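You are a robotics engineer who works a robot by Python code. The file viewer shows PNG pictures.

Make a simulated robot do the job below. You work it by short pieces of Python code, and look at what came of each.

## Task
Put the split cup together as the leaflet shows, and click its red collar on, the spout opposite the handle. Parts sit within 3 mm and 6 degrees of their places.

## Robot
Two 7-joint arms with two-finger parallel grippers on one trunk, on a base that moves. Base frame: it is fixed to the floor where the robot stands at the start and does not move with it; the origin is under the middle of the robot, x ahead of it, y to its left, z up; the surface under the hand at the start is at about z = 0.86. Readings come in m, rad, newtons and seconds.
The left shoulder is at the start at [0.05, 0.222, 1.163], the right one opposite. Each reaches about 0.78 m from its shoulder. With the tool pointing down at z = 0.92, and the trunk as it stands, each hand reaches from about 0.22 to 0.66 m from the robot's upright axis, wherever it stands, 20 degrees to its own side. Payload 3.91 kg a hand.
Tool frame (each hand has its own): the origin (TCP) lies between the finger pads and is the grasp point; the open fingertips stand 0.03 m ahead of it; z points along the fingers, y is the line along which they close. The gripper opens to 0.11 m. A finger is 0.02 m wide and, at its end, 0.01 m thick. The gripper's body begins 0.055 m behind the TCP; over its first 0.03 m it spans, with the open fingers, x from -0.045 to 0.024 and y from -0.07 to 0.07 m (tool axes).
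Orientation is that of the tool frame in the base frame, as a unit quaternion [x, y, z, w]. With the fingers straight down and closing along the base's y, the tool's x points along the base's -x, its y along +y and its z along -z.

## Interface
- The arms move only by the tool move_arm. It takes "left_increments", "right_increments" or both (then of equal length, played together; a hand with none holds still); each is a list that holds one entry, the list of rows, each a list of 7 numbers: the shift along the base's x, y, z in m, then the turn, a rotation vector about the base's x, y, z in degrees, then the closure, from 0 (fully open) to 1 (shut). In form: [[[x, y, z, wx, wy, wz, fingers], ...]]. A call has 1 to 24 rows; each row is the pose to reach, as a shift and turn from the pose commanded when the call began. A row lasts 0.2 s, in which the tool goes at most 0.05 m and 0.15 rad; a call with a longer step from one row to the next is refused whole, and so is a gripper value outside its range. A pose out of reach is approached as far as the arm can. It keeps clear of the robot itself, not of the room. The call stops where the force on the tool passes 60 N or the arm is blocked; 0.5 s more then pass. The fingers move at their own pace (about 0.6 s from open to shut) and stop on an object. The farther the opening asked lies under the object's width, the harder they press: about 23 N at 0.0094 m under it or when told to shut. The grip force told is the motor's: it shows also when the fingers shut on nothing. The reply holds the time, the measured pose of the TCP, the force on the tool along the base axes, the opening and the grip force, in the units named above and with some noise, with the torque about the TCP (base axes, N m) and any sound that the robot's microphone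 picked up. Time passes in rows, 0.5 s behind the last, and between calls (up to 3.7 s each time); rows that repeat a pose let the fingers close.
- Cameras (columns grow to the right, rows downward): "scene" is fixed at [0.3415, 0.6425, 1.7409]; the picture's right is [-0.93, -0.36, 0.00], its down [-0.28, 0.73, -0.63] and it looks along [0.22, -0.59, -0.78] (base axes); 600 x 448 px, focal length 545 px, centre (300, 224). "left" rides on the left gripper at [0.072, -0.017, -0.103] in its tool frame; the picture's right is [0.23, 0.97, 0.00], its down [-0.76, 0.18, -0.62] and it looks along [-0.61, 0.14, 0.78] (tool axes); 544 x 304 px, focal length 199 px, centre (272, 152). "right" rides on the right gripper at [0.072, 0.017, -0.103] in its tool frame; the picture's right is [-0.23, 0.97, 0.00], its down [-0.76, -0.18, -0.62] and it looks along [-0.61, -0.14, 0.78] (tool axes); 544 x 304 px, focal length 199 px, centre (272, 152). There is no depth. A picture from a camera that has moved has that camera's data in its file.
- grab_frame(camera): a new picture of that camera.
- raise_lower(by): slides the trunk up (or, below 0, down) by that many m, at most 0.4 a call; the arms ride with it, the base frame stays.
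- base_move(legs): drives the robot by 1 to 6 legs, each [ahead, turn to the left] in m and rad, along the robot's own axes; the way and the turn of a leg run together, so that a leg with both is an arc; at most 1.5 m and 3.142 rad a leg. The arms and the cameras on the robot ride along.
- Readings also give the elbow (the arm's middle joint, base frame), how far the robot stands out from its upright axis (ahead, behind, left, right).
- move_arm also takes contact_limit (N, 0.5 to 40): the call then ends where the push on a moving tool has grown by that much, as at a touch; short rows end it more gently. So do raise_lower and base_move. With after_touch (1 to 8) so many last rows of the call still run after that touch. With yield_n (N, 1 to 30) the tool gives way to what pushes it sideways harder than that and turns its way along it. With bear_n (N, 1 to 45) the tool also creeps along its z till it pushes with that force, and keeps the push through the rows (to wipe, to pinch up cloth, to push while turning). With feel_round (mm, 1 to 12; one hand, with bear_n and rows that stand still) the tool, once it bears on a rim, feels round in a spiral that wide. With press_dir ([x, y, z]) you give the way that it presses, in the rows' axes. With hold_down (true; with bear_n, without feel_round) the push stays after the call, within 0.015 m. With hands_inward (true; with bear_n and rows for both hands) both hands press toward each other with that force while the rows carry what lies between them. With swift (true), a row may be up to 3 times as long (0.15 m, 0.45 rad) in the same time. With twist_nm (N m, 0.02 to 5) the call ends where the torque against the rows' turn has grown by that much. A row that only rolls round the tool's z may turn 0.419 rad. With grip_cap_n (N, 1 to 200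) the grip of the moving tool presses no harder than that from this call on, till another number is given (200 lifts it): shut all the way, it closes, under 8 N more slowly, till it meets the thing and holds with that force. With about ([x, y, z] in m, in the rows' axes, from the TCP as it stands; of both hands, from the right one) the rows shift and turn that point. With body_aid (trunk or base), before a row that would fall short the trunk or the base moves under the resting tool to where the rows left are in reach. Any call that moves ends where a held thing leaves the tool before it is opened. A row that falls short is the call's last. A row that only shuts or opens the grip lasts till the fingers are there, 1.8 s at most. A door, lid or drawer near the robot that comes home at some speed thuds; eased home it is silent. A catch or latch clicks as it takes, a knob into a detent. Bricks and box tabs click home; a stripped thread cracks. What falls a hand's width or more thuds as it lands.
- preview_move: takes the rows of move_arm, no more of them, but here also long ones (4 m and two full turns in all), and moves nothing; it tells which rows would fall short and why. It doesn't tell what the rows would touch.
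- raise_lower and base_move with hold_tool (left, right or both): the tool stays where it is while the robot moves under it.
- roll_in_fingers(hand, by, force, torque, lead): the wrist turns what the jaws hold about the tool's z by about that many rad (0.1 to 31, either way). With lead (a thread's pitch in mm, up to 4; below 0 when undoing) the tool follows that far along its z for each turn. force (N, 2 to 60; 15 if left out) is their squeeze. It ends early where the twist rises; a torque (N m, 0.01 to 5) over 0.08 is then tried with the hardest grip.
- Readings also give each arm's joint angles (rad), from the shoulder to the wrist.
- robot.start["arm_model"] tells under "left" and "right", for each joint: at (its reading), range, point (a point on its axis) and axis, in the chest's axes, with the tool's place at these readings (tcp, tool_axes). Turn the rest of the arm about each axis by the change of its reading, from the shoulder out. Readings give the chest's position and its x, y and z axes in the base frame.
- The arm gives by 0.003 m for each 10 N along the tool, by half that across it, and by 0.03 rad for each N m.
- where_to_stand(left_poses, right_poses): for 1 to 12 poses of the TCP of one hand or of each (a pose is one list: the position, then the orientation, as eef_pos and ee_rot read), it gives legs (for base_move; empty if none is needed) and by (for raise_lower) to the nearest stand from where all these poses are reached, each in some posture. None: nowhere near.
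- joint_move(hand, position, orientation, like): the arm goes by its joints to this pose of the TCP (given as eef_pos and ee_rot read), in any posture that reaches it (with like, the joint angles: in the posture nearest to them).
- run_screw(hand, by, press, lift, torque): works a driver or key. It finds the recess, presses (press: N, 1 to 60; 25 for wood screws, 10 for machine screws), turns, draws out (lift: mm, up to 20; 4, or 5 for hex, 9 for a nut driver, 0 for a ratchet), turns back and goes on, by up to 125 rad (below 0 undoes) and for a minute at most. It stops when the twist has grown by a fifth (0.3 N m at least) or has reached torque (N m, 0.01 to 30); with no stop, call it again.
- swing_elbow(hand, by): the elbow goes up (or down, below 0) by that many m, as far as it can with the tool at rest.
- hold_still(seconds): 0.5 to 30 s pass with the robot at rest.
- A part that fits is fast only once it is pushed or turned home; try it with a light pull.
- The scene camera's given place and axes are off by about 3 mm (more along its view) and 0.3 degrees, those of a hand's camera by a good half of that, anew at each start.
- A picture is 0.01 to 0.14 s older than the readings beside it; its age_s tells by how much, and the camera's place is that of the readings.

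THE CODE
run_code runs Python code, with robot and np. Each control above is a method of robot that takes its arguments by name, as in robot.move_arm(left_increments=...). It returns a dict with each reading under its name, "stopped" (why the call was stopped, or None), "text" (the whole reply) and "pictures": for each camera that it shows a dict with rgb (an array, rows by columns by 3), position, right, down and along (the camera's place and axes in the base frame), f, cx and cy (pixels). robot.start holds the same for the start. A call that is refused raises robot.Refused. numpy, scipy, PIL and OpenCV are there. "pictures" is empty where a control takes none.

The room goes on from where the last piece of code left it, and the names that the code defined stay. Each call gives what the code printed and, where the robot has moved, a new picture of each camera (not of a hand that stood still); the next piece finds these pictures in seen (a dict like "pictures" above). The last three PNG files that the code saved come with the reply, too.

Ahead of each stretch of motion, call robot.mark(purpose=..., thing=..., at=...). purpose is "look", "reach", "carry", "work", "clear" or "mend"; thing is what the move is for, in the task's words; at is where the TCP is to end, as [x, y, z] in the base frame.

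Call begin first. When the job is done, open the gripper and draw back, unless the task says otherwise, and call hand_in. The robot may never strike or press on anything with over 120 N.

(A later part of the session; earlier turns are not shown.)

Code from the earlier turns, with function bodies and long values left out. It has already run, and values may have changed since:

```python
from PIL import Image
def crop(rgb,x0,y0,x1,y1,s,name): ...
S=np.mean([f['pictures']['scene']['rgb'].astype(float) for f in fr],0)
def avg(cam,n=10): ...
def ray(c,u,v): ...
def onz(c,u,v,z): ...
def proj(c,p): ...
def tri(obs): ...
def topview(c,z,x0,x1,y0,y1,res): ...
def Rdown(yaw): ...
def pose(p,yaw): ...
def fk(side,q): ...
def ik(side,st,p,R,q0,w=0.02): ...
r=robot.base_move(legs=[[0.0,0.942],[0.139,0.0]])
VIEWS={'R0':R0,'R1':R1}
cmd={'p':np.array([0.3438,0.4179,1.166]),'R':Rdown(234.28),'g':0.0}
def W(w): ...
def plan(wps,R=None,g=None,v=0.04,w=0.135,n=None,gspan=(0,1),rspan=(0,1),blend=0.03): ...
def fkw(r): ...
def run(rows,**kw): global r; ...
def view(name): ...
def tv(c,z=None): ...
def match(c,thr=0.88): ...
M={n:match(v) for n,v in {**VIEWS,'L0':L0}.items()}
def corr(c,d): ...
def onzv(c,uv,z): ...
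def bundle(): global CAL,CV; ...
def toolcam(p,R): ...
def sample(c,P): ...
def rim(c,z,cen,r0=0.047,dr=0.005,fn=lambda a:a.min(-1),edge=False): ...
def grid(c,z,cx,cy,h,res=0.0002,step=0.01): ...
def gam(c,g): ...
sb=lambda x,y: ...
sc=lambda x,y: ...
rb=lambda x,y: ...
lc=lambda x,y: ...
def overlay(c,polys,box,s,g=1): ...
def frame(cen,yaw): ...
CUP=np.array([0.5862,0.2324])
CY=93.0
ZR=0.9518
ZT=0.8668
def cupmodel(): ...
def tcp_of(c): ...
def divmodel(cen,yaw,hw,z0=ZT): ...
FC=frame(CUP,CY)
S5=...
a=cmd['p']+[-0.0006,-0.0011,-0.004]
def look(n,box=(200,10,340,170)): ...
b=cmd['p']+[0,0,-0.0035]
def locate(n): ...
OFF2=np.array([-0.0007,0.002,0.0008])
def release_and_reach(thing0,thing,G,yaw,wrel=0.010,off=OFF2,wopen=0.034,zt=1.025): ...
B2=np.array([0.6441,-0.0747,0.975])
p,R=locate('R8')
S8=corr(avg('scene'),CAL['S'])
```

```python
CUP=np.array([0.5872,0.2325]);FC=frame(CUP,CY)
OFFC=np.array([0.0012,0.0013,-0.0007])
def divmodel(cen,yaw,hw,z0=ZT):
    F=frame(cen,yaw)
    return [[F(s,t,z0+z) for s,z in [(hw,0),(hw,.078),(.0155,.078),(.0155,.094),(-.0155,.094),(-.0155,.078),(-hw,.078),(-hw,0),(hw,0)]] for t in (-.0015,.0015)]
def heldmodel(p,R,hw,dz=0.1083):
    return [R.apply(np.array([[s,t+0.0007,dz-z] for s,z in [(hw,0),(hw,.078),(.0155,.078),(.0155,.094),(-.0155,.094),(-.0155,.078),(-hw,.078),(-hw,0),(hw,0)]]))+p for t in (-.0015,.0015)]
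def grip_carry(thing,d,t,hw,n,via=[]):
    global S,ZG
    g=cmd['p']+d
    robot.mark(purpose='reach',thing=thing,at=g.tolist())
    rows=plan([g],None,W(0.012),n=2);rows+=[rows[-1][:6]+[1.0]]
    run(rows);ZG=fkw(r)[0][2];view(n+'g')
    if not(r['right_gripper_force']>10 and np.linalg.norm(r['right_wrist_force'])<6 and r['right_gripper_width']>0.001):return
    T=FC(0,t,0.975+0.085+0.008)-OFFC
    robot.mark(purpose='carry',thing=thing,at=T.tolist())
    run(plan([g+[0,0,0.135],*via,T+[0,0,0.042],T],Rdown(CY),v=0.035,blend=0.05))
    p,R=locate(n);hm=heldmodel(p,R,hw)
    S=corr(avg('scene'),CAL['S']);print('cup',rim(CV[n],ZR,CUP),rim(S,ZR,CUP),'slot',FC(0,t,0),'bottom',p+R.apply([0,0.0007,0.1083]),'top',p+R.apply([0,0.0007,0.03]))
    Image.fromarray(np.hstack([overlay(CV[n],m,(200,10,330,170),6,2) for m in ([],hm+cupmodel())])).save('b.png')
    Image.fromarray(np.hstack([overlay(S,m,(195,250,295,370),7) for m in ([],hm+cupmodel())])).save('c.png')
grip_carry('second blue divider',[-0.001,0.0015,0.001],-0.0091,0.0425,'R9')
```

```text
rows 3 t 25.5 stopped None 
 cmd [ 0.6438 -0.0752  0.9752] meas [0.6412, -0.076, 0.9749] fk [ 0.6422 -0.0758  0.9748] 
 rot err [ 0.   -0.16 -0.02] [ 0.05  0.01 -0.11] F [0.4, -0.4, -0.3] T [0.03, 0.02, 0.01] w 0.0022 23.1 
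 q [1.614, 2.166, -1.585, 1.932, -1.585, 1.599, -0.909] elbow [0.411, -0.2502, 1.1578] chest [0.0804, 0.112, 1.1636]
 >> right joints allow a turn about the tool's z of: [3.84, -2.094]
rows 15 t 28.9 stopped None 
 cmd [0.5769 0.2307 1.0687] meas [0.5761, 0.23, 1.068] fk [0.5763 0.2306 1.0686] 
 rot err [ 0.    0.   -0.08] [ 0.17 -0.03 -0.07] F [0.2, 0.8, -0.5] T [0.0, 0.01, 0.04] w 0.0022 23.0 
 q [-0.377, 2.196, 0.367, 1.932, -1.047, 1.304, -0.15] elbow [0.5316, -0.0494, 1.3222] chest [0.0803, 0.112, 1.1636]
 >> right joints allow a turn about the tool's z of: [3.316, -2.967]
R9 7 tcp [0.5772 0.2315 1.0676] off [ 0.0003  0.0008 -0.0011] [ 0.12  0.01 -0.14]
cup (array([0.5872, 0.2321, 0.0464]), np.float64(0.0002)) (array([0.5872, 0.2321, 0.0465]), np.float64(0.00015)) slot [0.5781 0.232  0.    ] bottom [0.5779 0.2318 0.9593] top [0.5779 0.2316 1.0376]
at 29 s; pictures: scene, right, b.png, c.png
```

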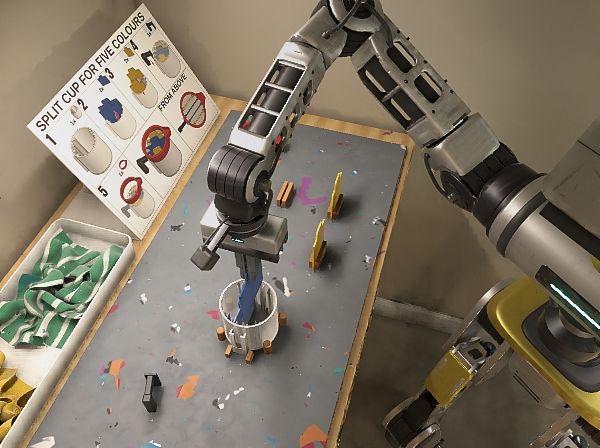

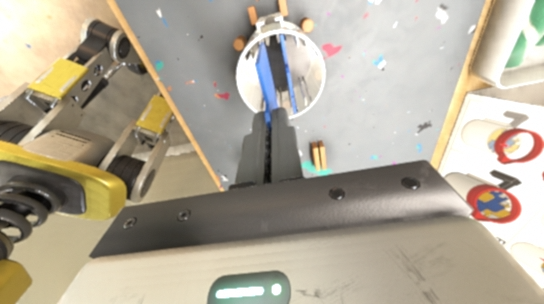

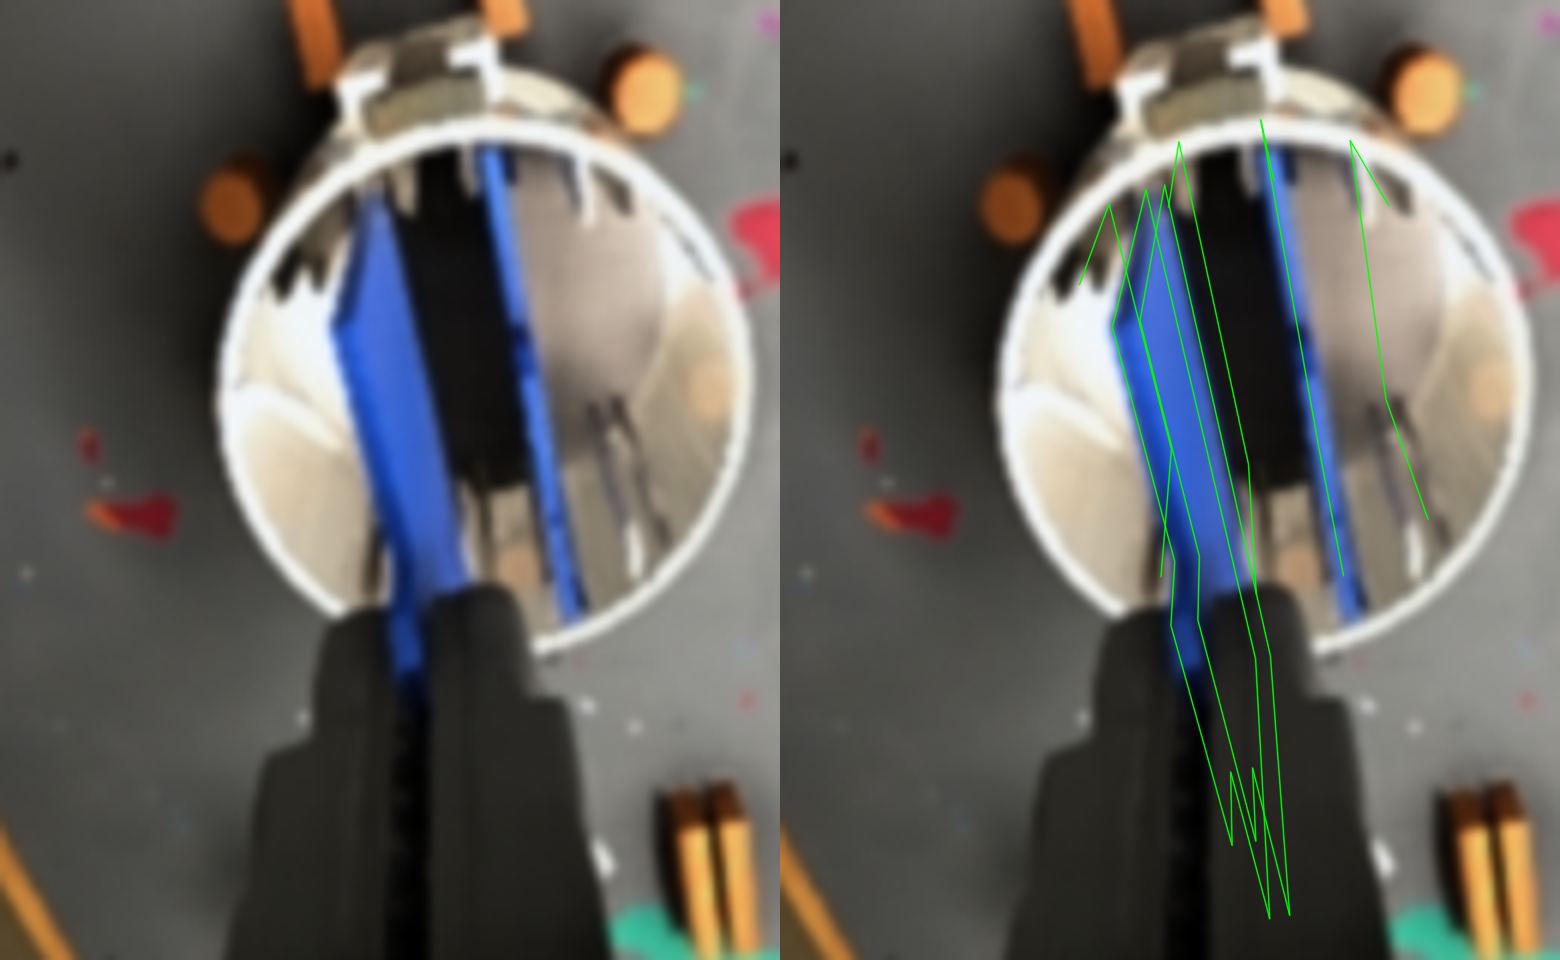

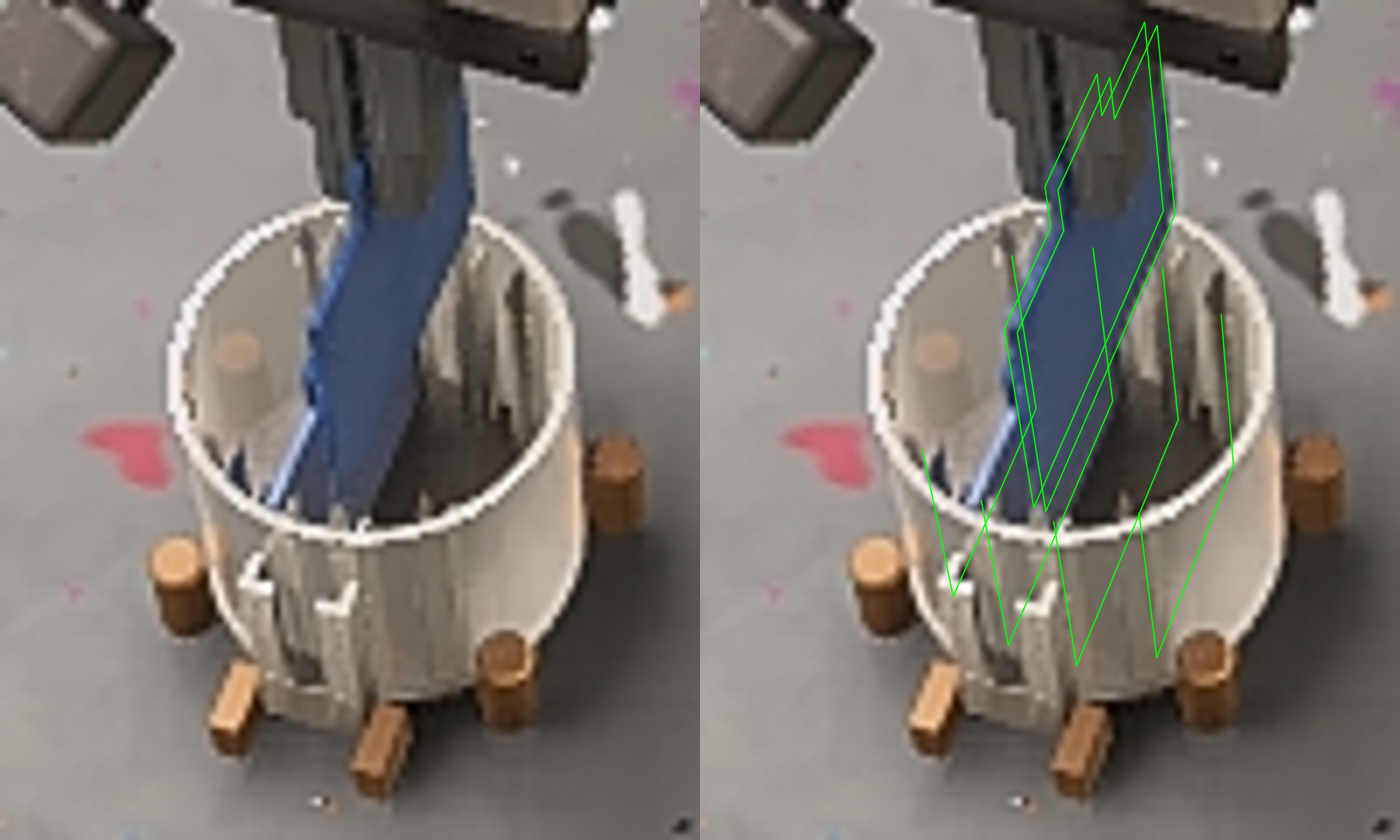

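```python
def insert(thing,d,n,R=None,zend=0.974):
    a=cmd['p']+[d[0],d[1],-0.004];b=a.copy();b[2]=zend
    robot.mark(purpose='carry',thing=thing,at=[b[0],b[1],zend+0.005])
    rows=plan([a,b],R,v=0.012,blend=0.001,rspan=(0,0.045))
    pv=robot.preview_move(right_increments=[rows])['text'];print(pv)
    if not pv.startswith('every'):return
    run(rows,contact_limit=7)
    if r['stopped']:cmd['p']=np.array([b[0],b[1],fkw(r)[0][2]+0.0002])
    print('above grasp height',fkw(r)[0][2]-ZG)
    look(n)
insert('second blue divider',[0,0],'R10')
```

```text
every row is in reach
rows 10 t 33.4 stopped stopped in row 10 (right hand): the force on the tool changed by as much as was asked; the commanded pose now lies on the row's line, as far along as the tool got 
 cmd [0.5769 0.2307 0.974 ] meas [0.5762, 0.231, 0.9782] fk [0.5758 0.23   0.9792] 
 rot err [ 0.   -0.16  0.08] [ 0.19 -0.21  0.02] F [0.3, 0.4, 0.7] T [0.02, 0.01, 0.0] w 0.0022 23.4 
 q [-0.572, 2.19, 0.302, 1.991, -1.203, 1.061, -0.079] elbow [0.5491, -0.0246, 1.301] chest [0.0802, 0.112, 1.1635]
 >> right joints allow a turn about the tool's z of: [3.316, -2.967]
 >> stopped in row 10 (right hand): the force on the tool changed by as much as was asked; the commanded pose now lies on the row's line, as far along as the tool got
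above grasp height 0.004405985858914607
at 33 s; pictures: scene, right, a.png
```

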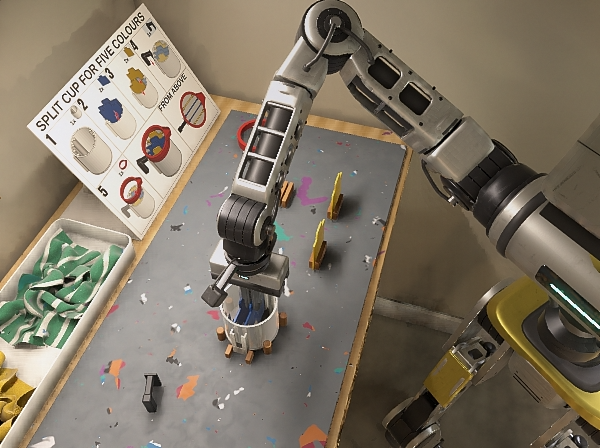

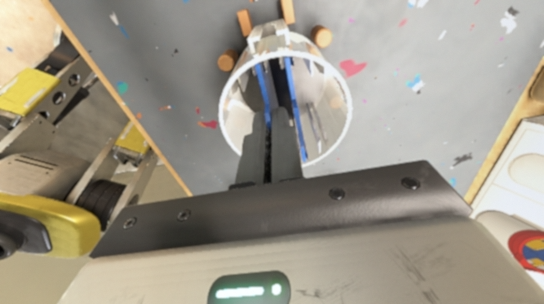

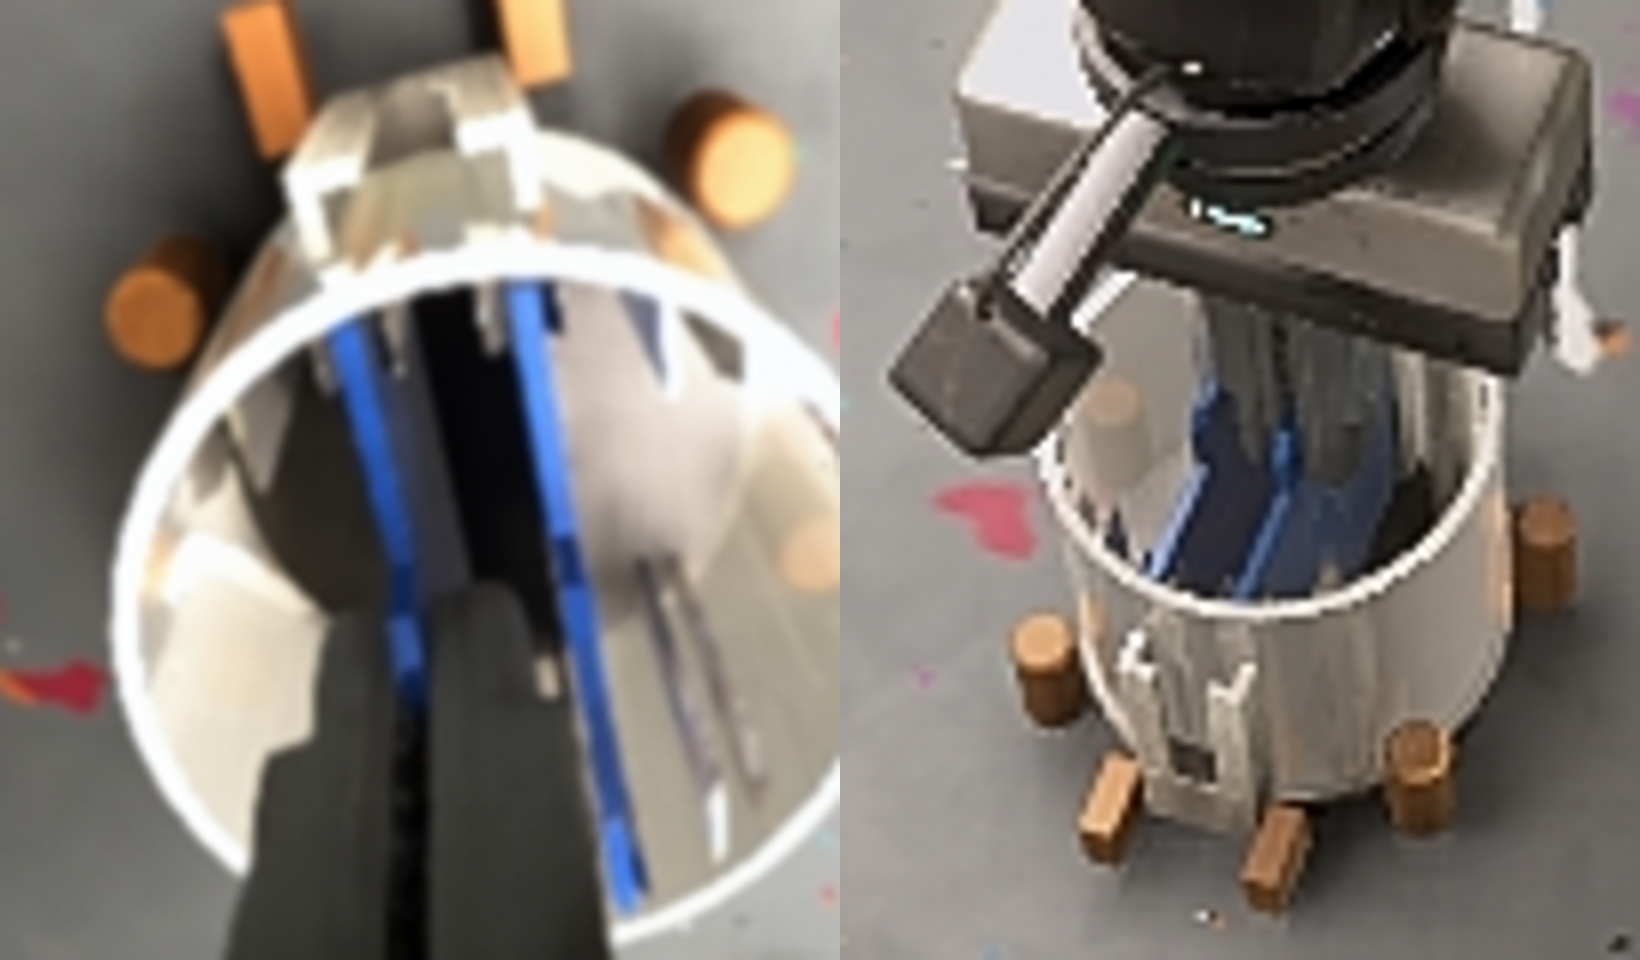

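```python
Y1=np.array([0.5272,0.0480,0.975]);Y2=np.array([0.5344,-0.0812,0.975])
YY1=Y1.copy();Y1=0.55  # keep the top-view bound
Image.fromarray(np.hstack([overlay(CV['R3'],divmodel(YY1,93.2,0.034),(100,65,210,190),7),overlay(CV['R8'],divmodel(Y2,93.2,0.034),(100,65,210,190),7)])).save('a.png')
Image.fromarray(overlay(CV['S0'],divmodel(YY1,93.2,0.034)+divmodel(Y2,93.2,0.034),(290,160,360,280),8)).save('b.png')
def prev(pts):
    rows=[[*map(float,np.array(p[:3])-cmd['p']),0,0,float(p[3]) if len(p)>3 else 0,0.8] for p in pts]
    print(robot.preview_move(right_increments=[rows])['text'])
U=lambda p,z:[p[0],p[1],z]
c=cmd['p']
prev([U(c,1.025),U(YY1,1.025),YY1,U(YY1,1.11),[0.614,0.232,1.11],[0.614,0.232,0.975],[0.614,0.232,1.025],U(Y2,1.025),Y2,U(Y2,1.11),[0.56,0.23,1.11],[0.56,0.23,0.975]])
```

```text
every row is in reach
at 33 s; pictures: scene, a.png, b.png
```

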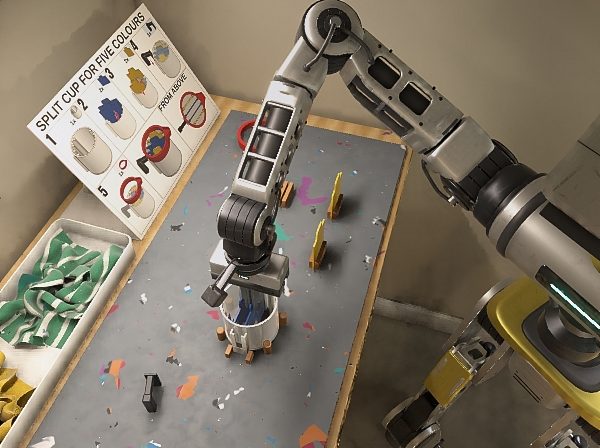

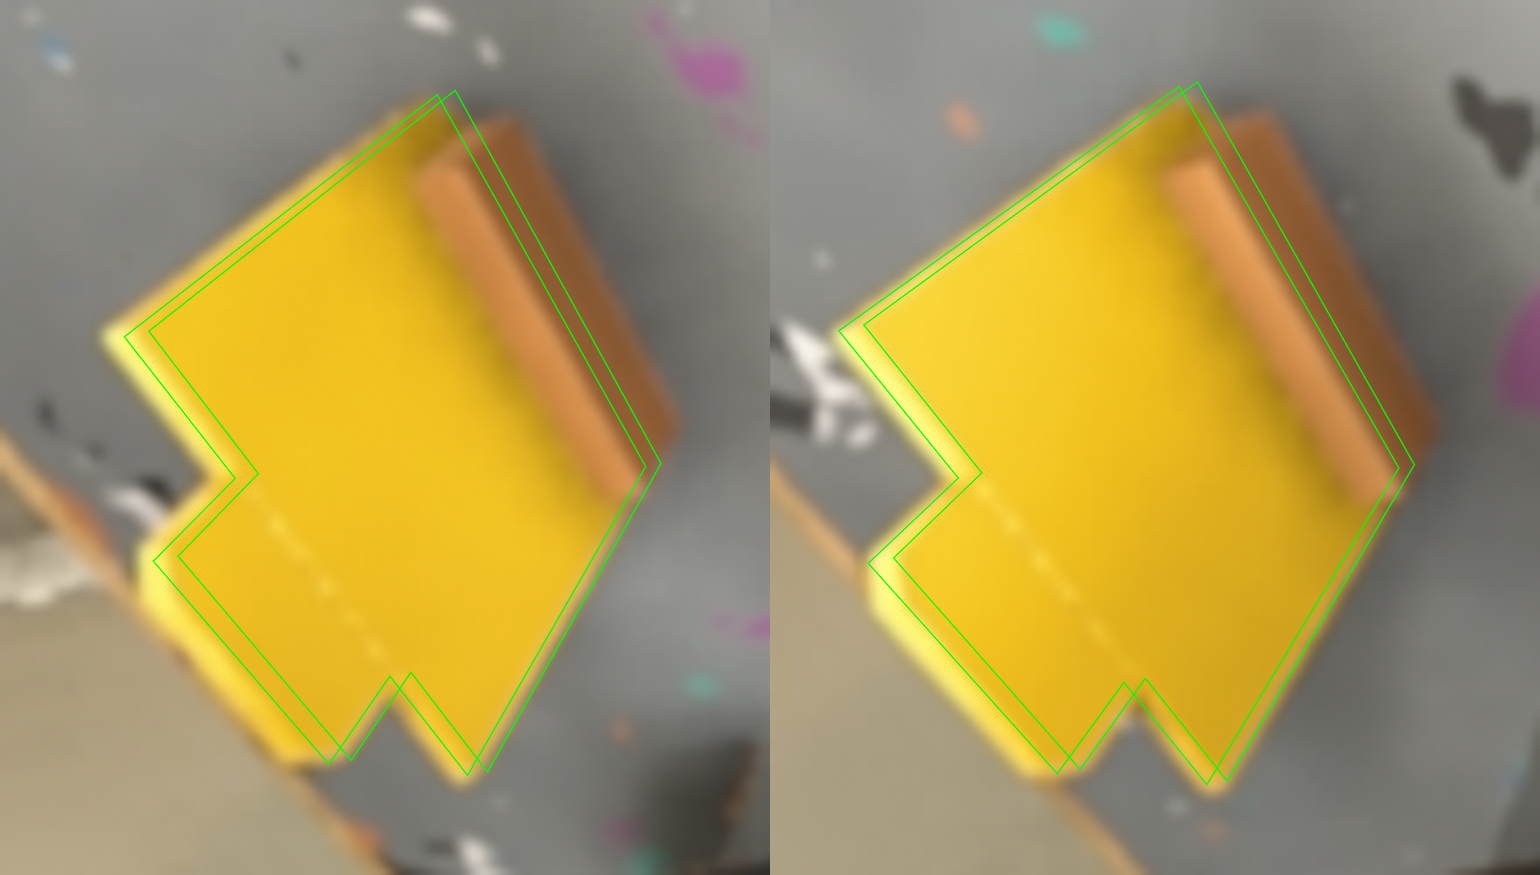

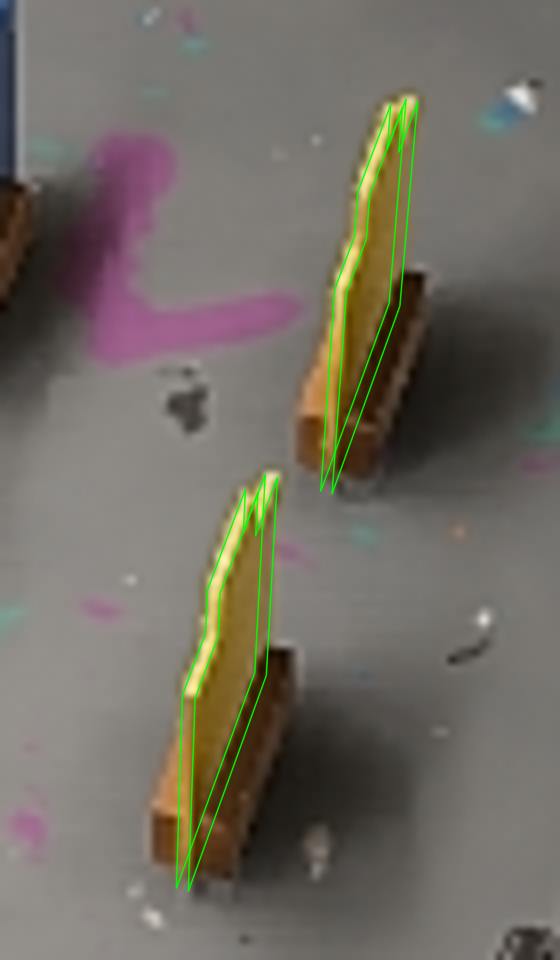

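```python
YY1=np.array([0.5264,0.0484,0.975])
release_and_reach('second blue divider','yellow divider',YY1,93.1,wrel=0.0085,off=np.array([0.0006,0.0008,-0.0005]))
p,R=locate('R11')
Image.fromarray(np.hstack([overlay(CV['R11'],m,(200,20,330,180),6) for m in ([],divmodel(YY1,93.2,0.034))])).save('a.png')
S8=corr(avg('scene'),CAL['S']);print(rim(S8,ZR,CUP))
Image.fromarray(np.hstack([overlay(S8,m,(205,260,295,370),8) for m in ([],divmodel(FC(0,0.0091,0),93,0.0425,ZT+0.004)+divmodel(FC(0,-0.0091,0),93,0.0425,ZT+0.004))])).save('b.png')
```

```text
rows 5 t 34.9 stopped None 
 cmd [0.5769 0.2307 1.0094] meas [0.5755, 0.2302, 1.0076] fk [0.5759 0.2298 1.0077] 
 rot err [ 0.17 -0.16  0.08] [ 0.09 -0.07  0.  ] F [-0.1, 0.0, -0.7] T [-0.04, 0.01, -0.03] w 0.0086 0.0 
 q [-0.497, 2.187, 0.314, 1.983, -1.15, 1.14, -0.105] elbow [0.543, -0.0328, 1.3104] chest [0.0804, 0.1121, 1.1636]
 >> right joints allow a turn about the tool's z of: [3.316, -2.967]
rows 8 t 36.9 stopped None 
 cmd [0.5258 0.0476 0.9755] meas [0.5246, 0.0451, 0.9751] fk [0.5251 0.0456 0.9757] 
 rot err [ 0.07  0.25 -0.02] [-0.09  0.21 -0.02] F [0.0, -0.1, 0.0] T [0.0, 0.03, 0.0] w 0.0336 0.0 
 q [0.576, 2.234, -0.925, 2.447, -1.358, 1.021, -0.33] elbow [0.4412, -0.1865, 1.314] chest [0.0803, 0.112, 1.1636]
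 >> right joints allow a turn about the tool's z of: [3.491, -2.618]
R11 3 tcp [0.5259 0.0469 0.9751] off [ 0.0001 -0.0007 -0.0004] [-0.    0.27 -0.  ]
(array([0.5874, 0.2313, 0.0465]), np.float64(0.00015))
at 37 s; pictures: scene, right, a.png, b.png
```

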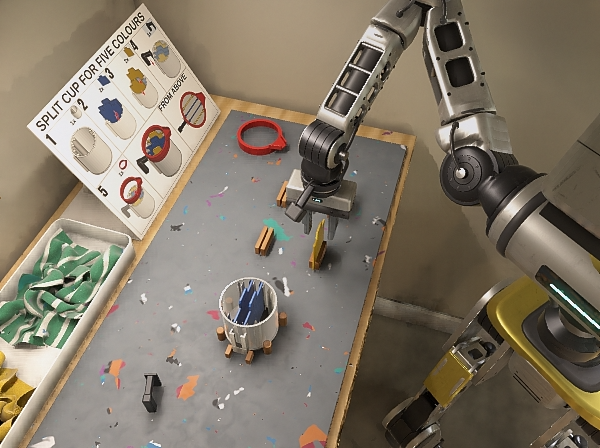

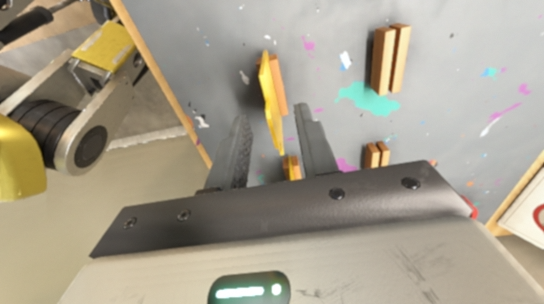

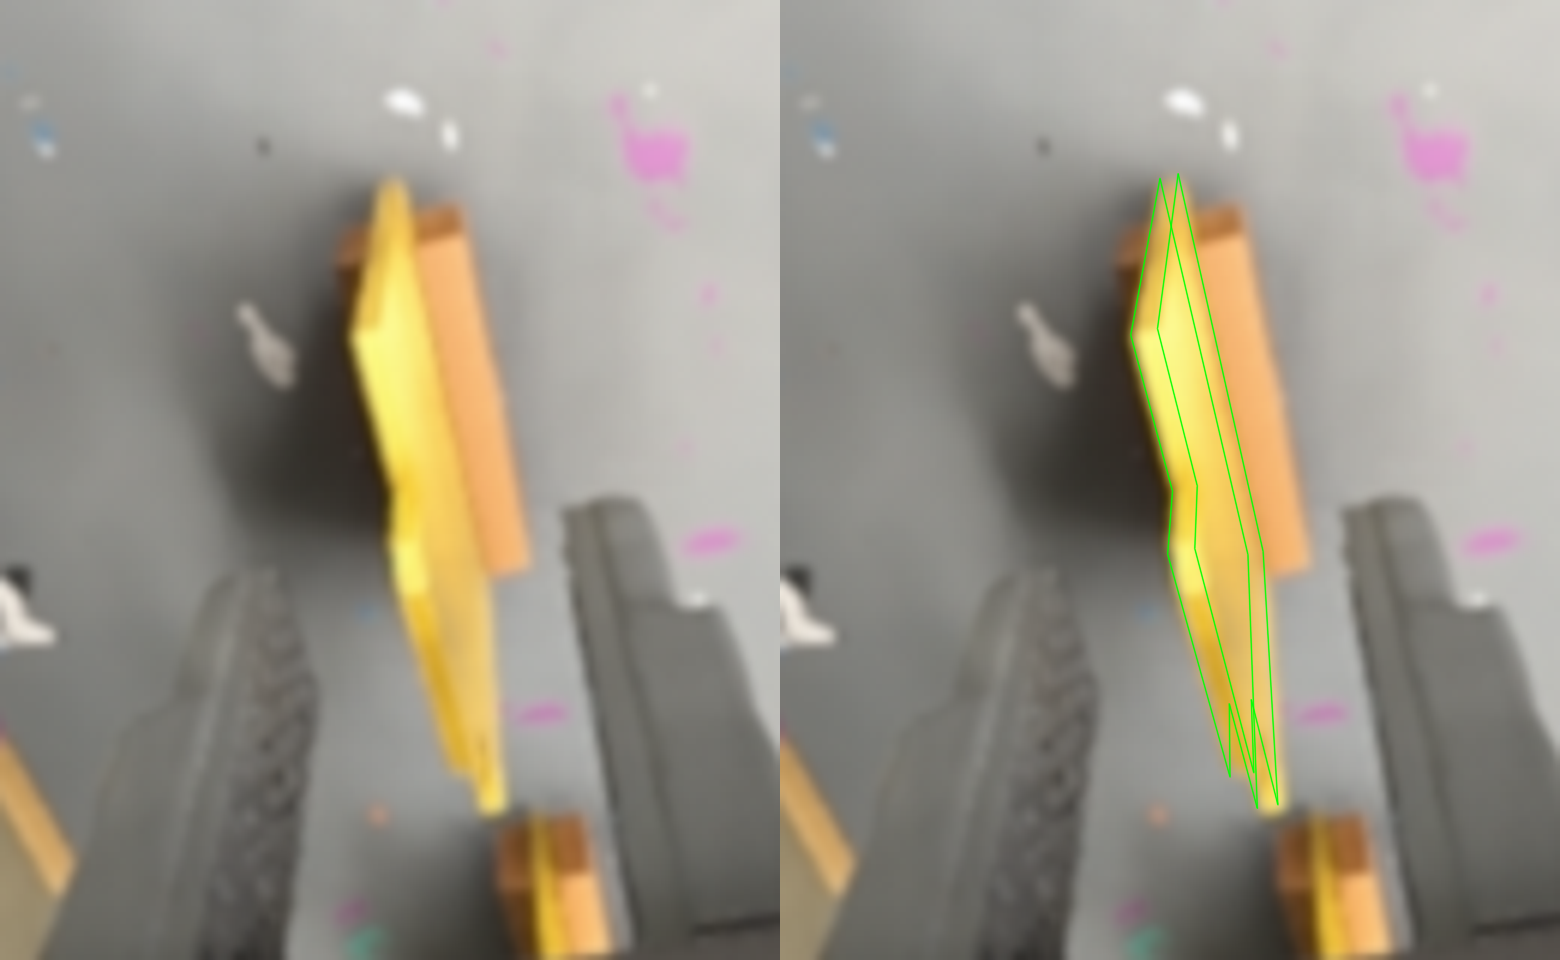

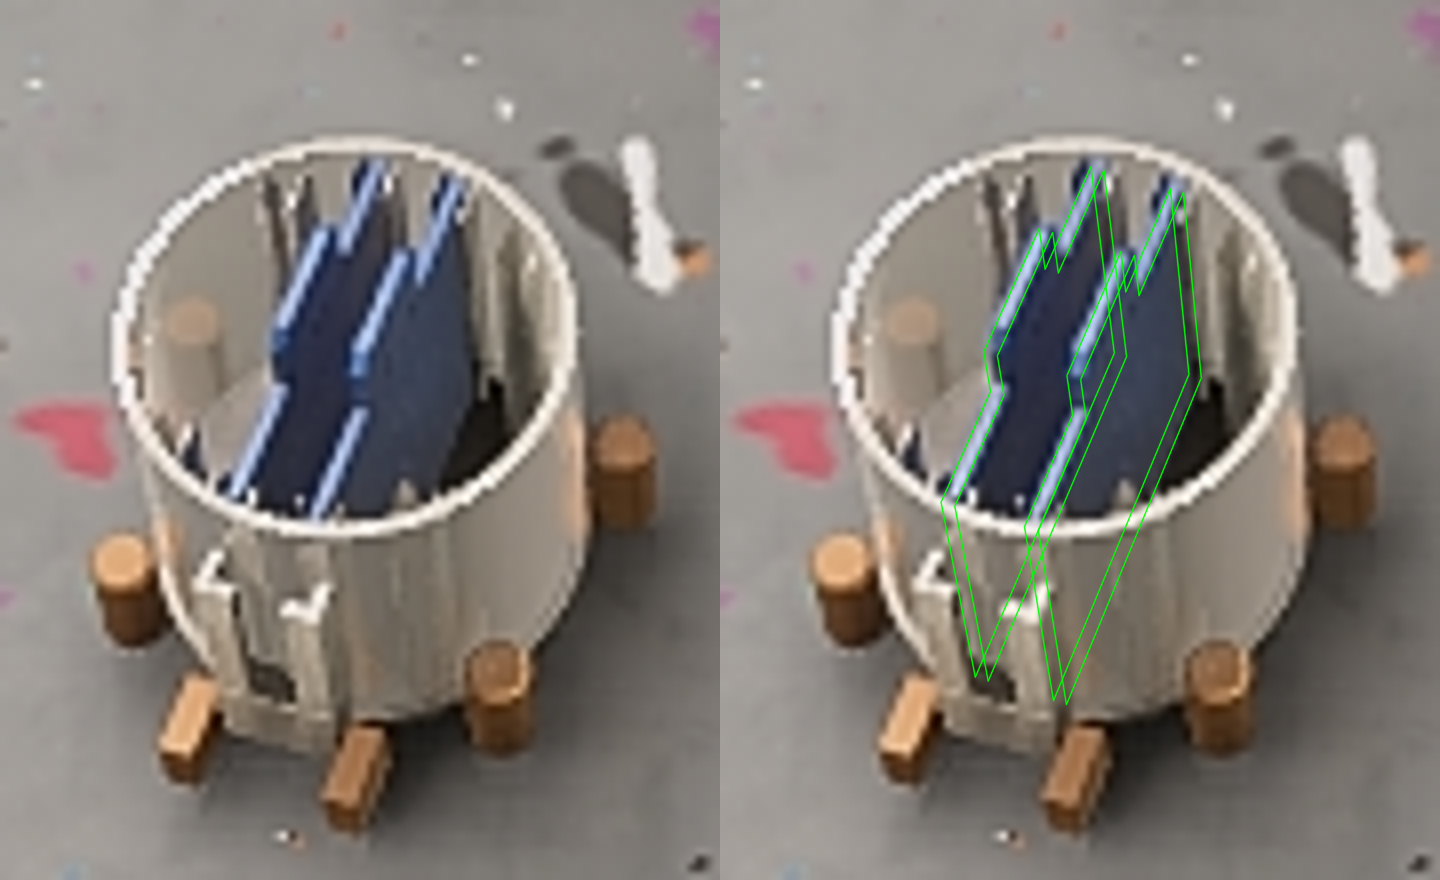

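```python
CUP=np.array([0.5873,0.2315]);FC=frame(CUP,CY);OFFC=np.array([0.001,0.001,-0.0007])
grip_carry('yellow divider',[0.0002,0.0012,0.0],0.0273,0.034,'R12')
```

```text
rows 3 t 38.0 stopped None 
 cmd [0.526  0.0488 0.9755] meas [0.5252, 0.0496, 0.976] fk [0.5251 0.0484 0.9764] 
 rot err [-0.    0.16 -0.02] [-0.05  0.15  0.1 ] F [0.7, 0.7, 0.4] T [-0.04, -0.02, -0.02] w 0.0022 22.8 
 q [0.571, 2.227, -0.911, 2.447, -1.358, 1.026, -0.321] elbow [0.4423, -0.1845, 1.3156] chest [0.0804, 0.1121, 1.1636]
 >> right joints allow a turn about the tool's z of: [3.491, -2.618]
rows 12 t 40.7 stopped None 
 cmd [0.6136 0.2319 1.0687] meas [0.6133, 0.2325, 1.0674] fk [0.6131 0.2315 1.0679] 
 rot err [0.08 0.08 0.16] [0.06 0.2  0.15] F [0.2, 0.7, -0.3] T [-0.01, 0.02, -0.02] w 0.0022 22.7 
 q [-0.391, 2.286, 0.253, 1.794, -0.949, 1.241, -0.326] elbow [0.5258, -0.0298, 1.3411] chest [0.0803, 0.1115, 1.1637]
 >> right joints allow a turn about the tool's z of: [3.491, -2.793]
R12 14 tcp [0.6143 0.2333 1.0678] off [ 0.0007  0.0014 -0.0009] [0.1  0.09 0.2 ]
cup (array([0.5872, 0.2318, 0.0464]), np.float64(0.0001)) (array([0.5873, 0.2315, 0.0465]), np.float64(0.0002)) slot [0.6146 0.2329 0.    ] bottom [0.6148 0.2335 0.9595] top [0.6149 0.2334 1.0378]
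at 41 s; pictures: scene, right, b.png, c.png
```

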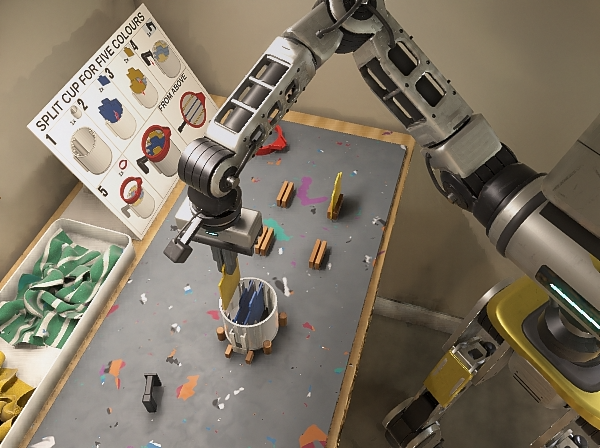

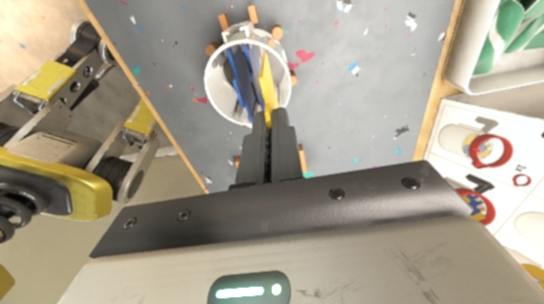

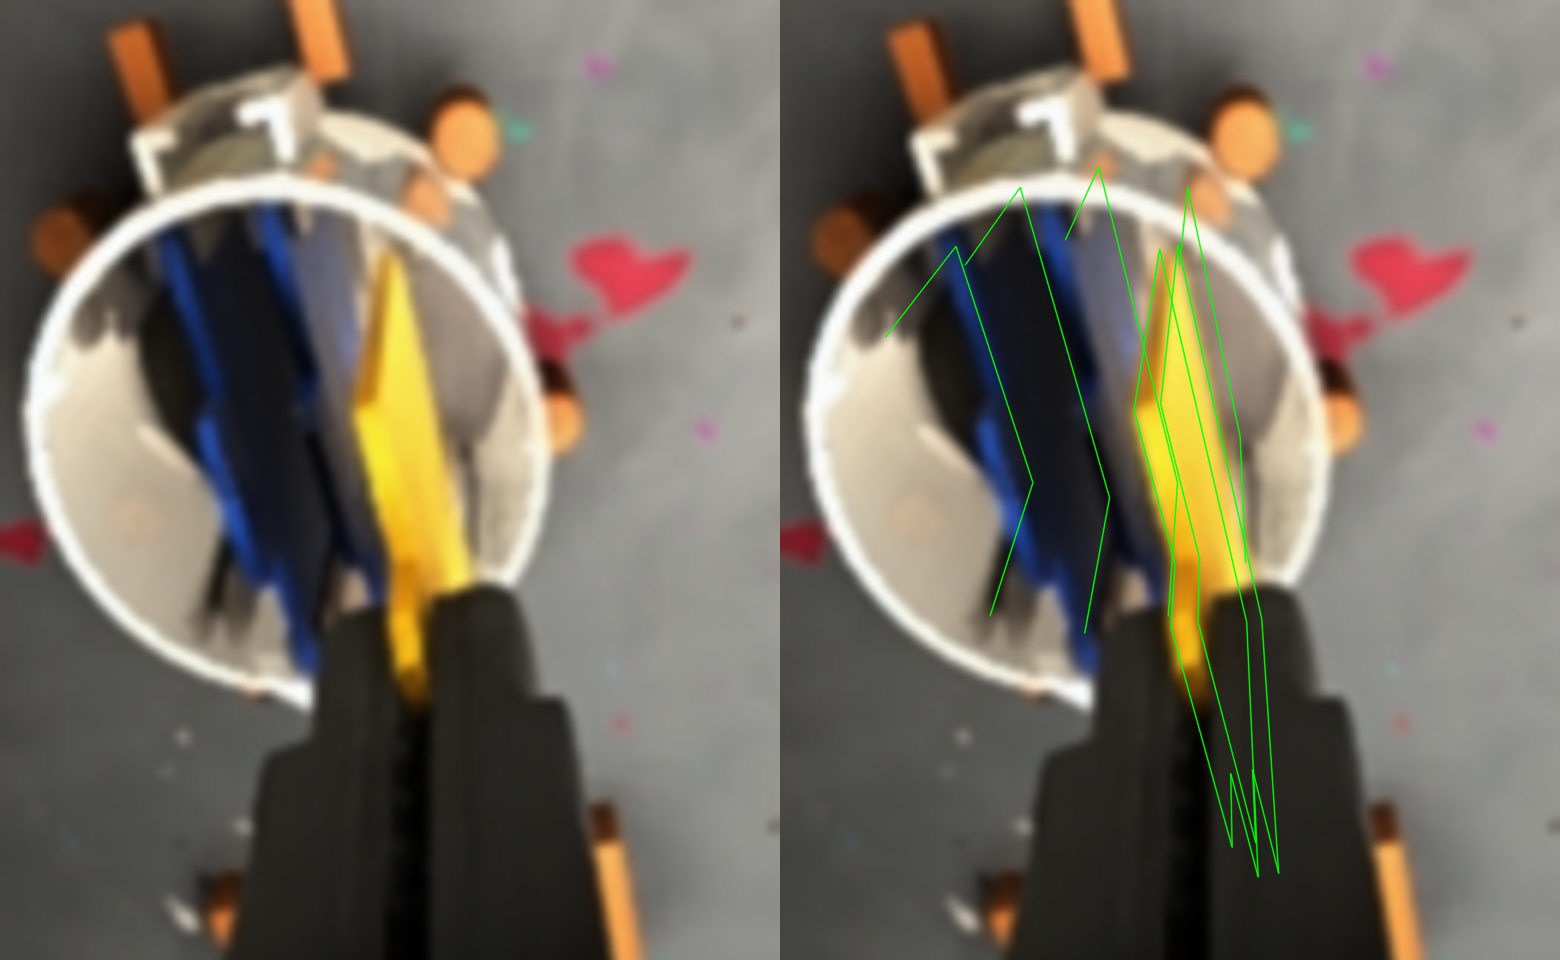

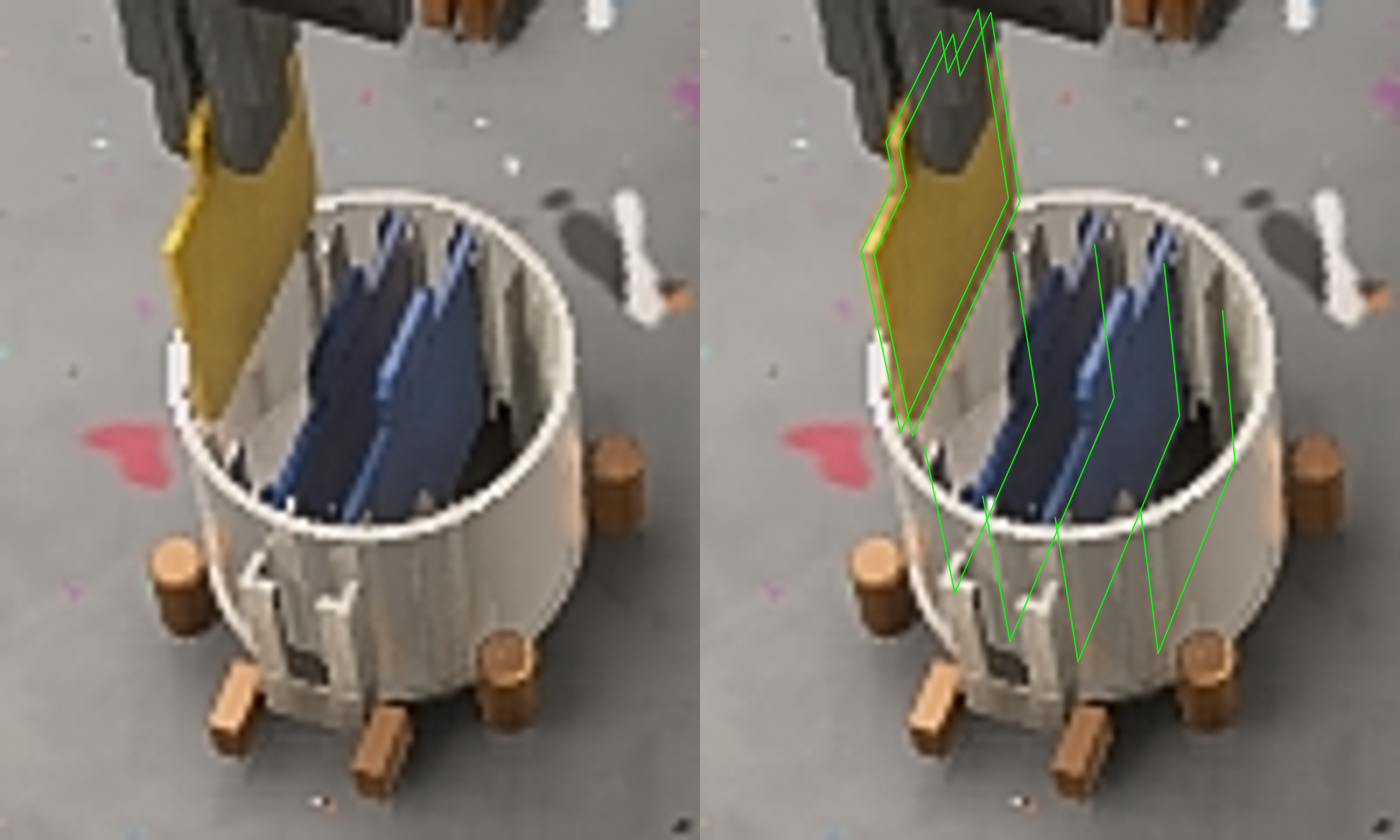

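```python
insert('yellow divider',[-0.001,-0.0001],'R13')
```

```text
every row is in reach
rows 10 t 45.1 stopped stopped in row 10 (right hand): the force on the tool changed by as much as was asked; the commanded pose now lies on the row's line, as far along as the tool got 
 cmd [0.6126 0.2318 0.974 ] meas [0.6114, 0.2316, 0.9794] fk [0.6115 0.2307 0.9799] 
 rot err [0.08 0.08 0.16] [0.1  0.04 0.08] F [0.7, -0.5, 0.2] T [0.01, 0.01, 0.0] w 0.0022 23.4 
 q [-0.578, 2.269, 0.211, 1.855, -1.07, 1.005, -0.258] elbow [0.545, -0.0095, 1.314] chest [0.0801, 0.1115, 1.1636]
 >> right joints allow a turn about the tool's z of: [3.491, -2.793]
 >> stopped in row 10 (right hand): the force on the tool changed by as much as was asked; the commanded pose now lies on the row's line, as far along as the tool got
above grasp height 0.0035407639039781724
at 45 s; pictures: scene, right, a.png
```

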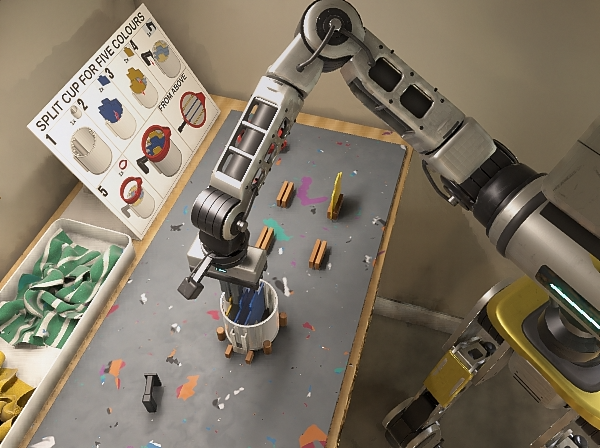

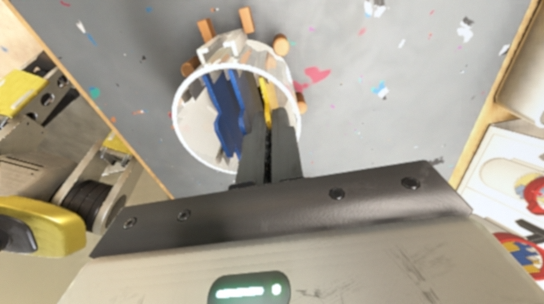

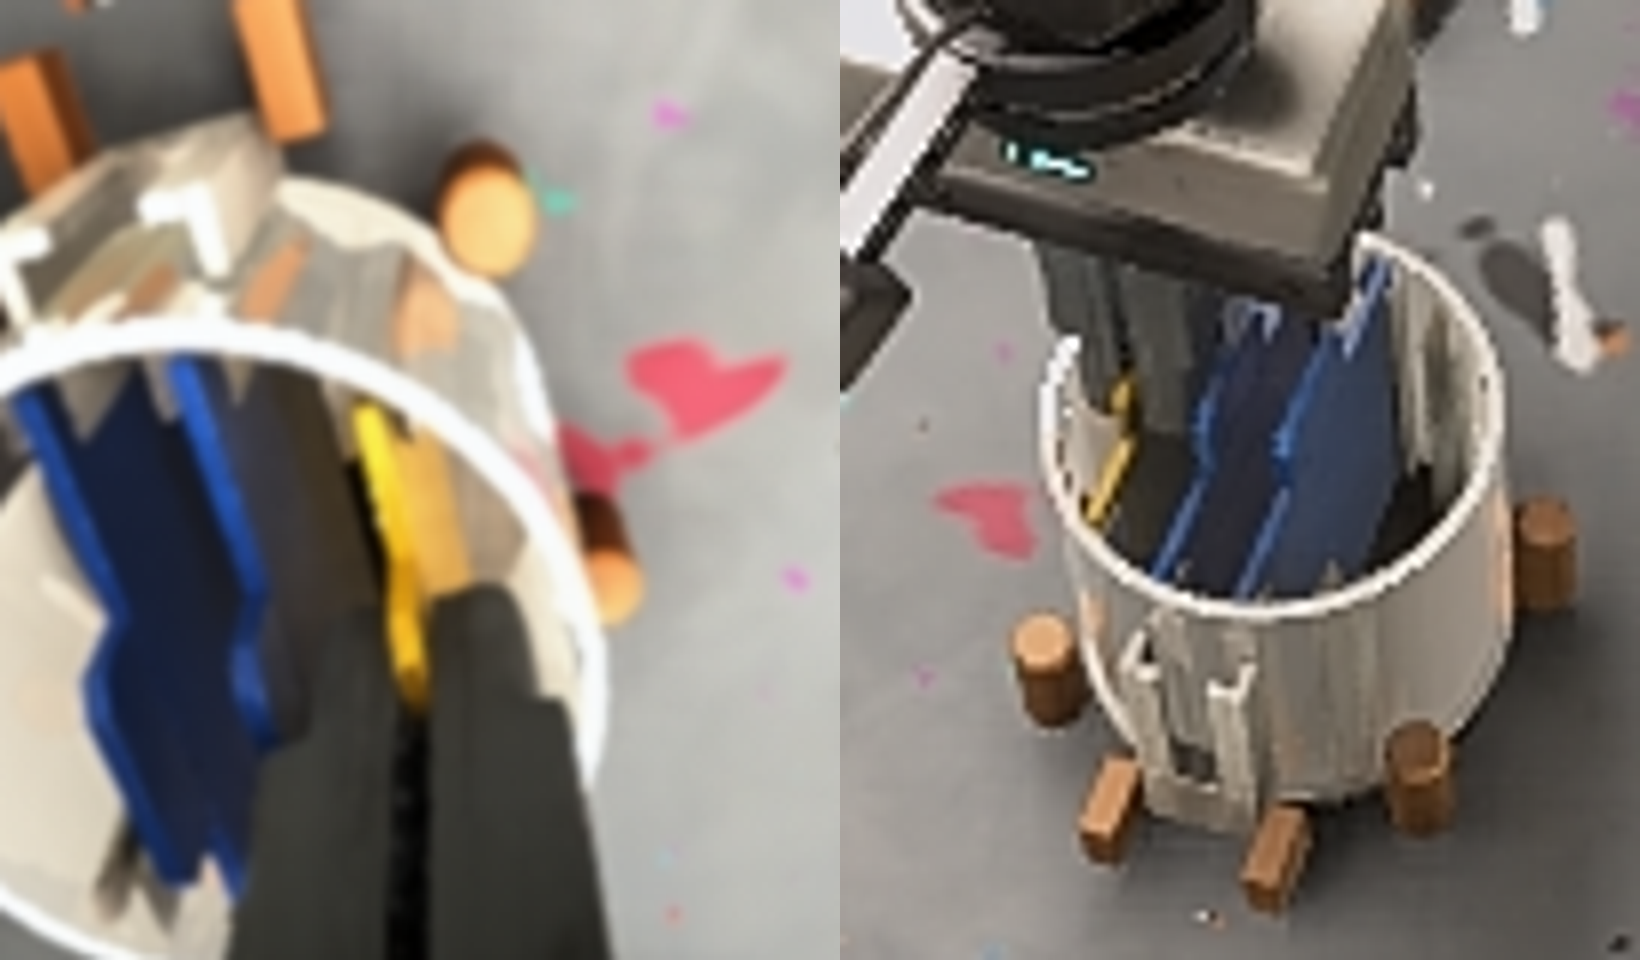

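```python
Y2=np.array([0.5343,-0.0812,0.975]);c=cmd['p']
prev([U(c,1.025),U(Y2,1.025),Y2,U(Y2,1.11),[0.56,0.23,1.11],[0.56,0.23,0.975]])
release_and_reach('yellow divider','second yellow divider',Y2,93.1,wrel=0.008,off=np.array([0.0006,0.0,-0.0005]))
p,R=locate('R14')
Image.fromarray(np.hstack([overlay(CV['R14'],m,(200,20,330,180),6) for m in ([],divmodel(Y2,93.2,0.034))])).save('a.png')
S8=corr(avg('scene'),CAL['S']);print(rim(S8,ZR,CUP))
Image.fromarray(np.hstack([overlay(S8,m,(205,260,295,370),8) for m in ([],divmodel(FC(0,0.027,0),93,0.034,ZT+0.004))])).save('b.png')
```

```text
every row is in reach
rows 5 t 46.4 stopped None 
 cmd [0.6126 0.2318 1.0101] meas [0.6107, 0.2309, 1.0121] fk [0.6111 0.23   1.011 ] 
 rot err [0.16 0.   0.16] [0.09 0.04 0.08] F [-1.0, -0.1, -1.0] T [0.01, 0.04, -0.02] w 0.0086 0.1 
 q [-0.496, 2.269, 0.216, 1.85, -1.03, 1.087, -0.279] elbow [0.5357, -0.0189, 1.3252] chest [0.0801, 0.1115, 1.1636]
 >> right joints allow a turn about the tool's z of: [3.491, -2.793]
rows 11 t 49.0 stopped None 
 cmd [ 0.5337 -0.0812  0.9755] meas [0.5323, -0.082, 0.9783] fk [ 0.5321 -0.0816  0.9772] 
 rot err [ 0.25 -0.07  0.06] [0.28 0.04 0.13] F [1.3, 0.7, 0.4] T [0.02, -0.01, -0.02] w 0.0346 0.1 
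 q [1.134, 2.522, -1.456, 2.344, -1.408, 1.22, -0.866] elbow [0.3205, -0.2593, 1.2619] chest [0.0805, 0.1123, 1.1628]
 >> right joints allow a turn about the tool's z of: [3.84, -2.094]
R14 6 tcp [ 0.5336 -0.0804  0.9773] off [-0.0001  0.0008  0.0018] [0.17 0.07 0.12]
(array([0.5859, 0.2314, 0.0465]), np.float64(0.00019))
at 49 s; pictures: scene, right, a.png, b.png
```

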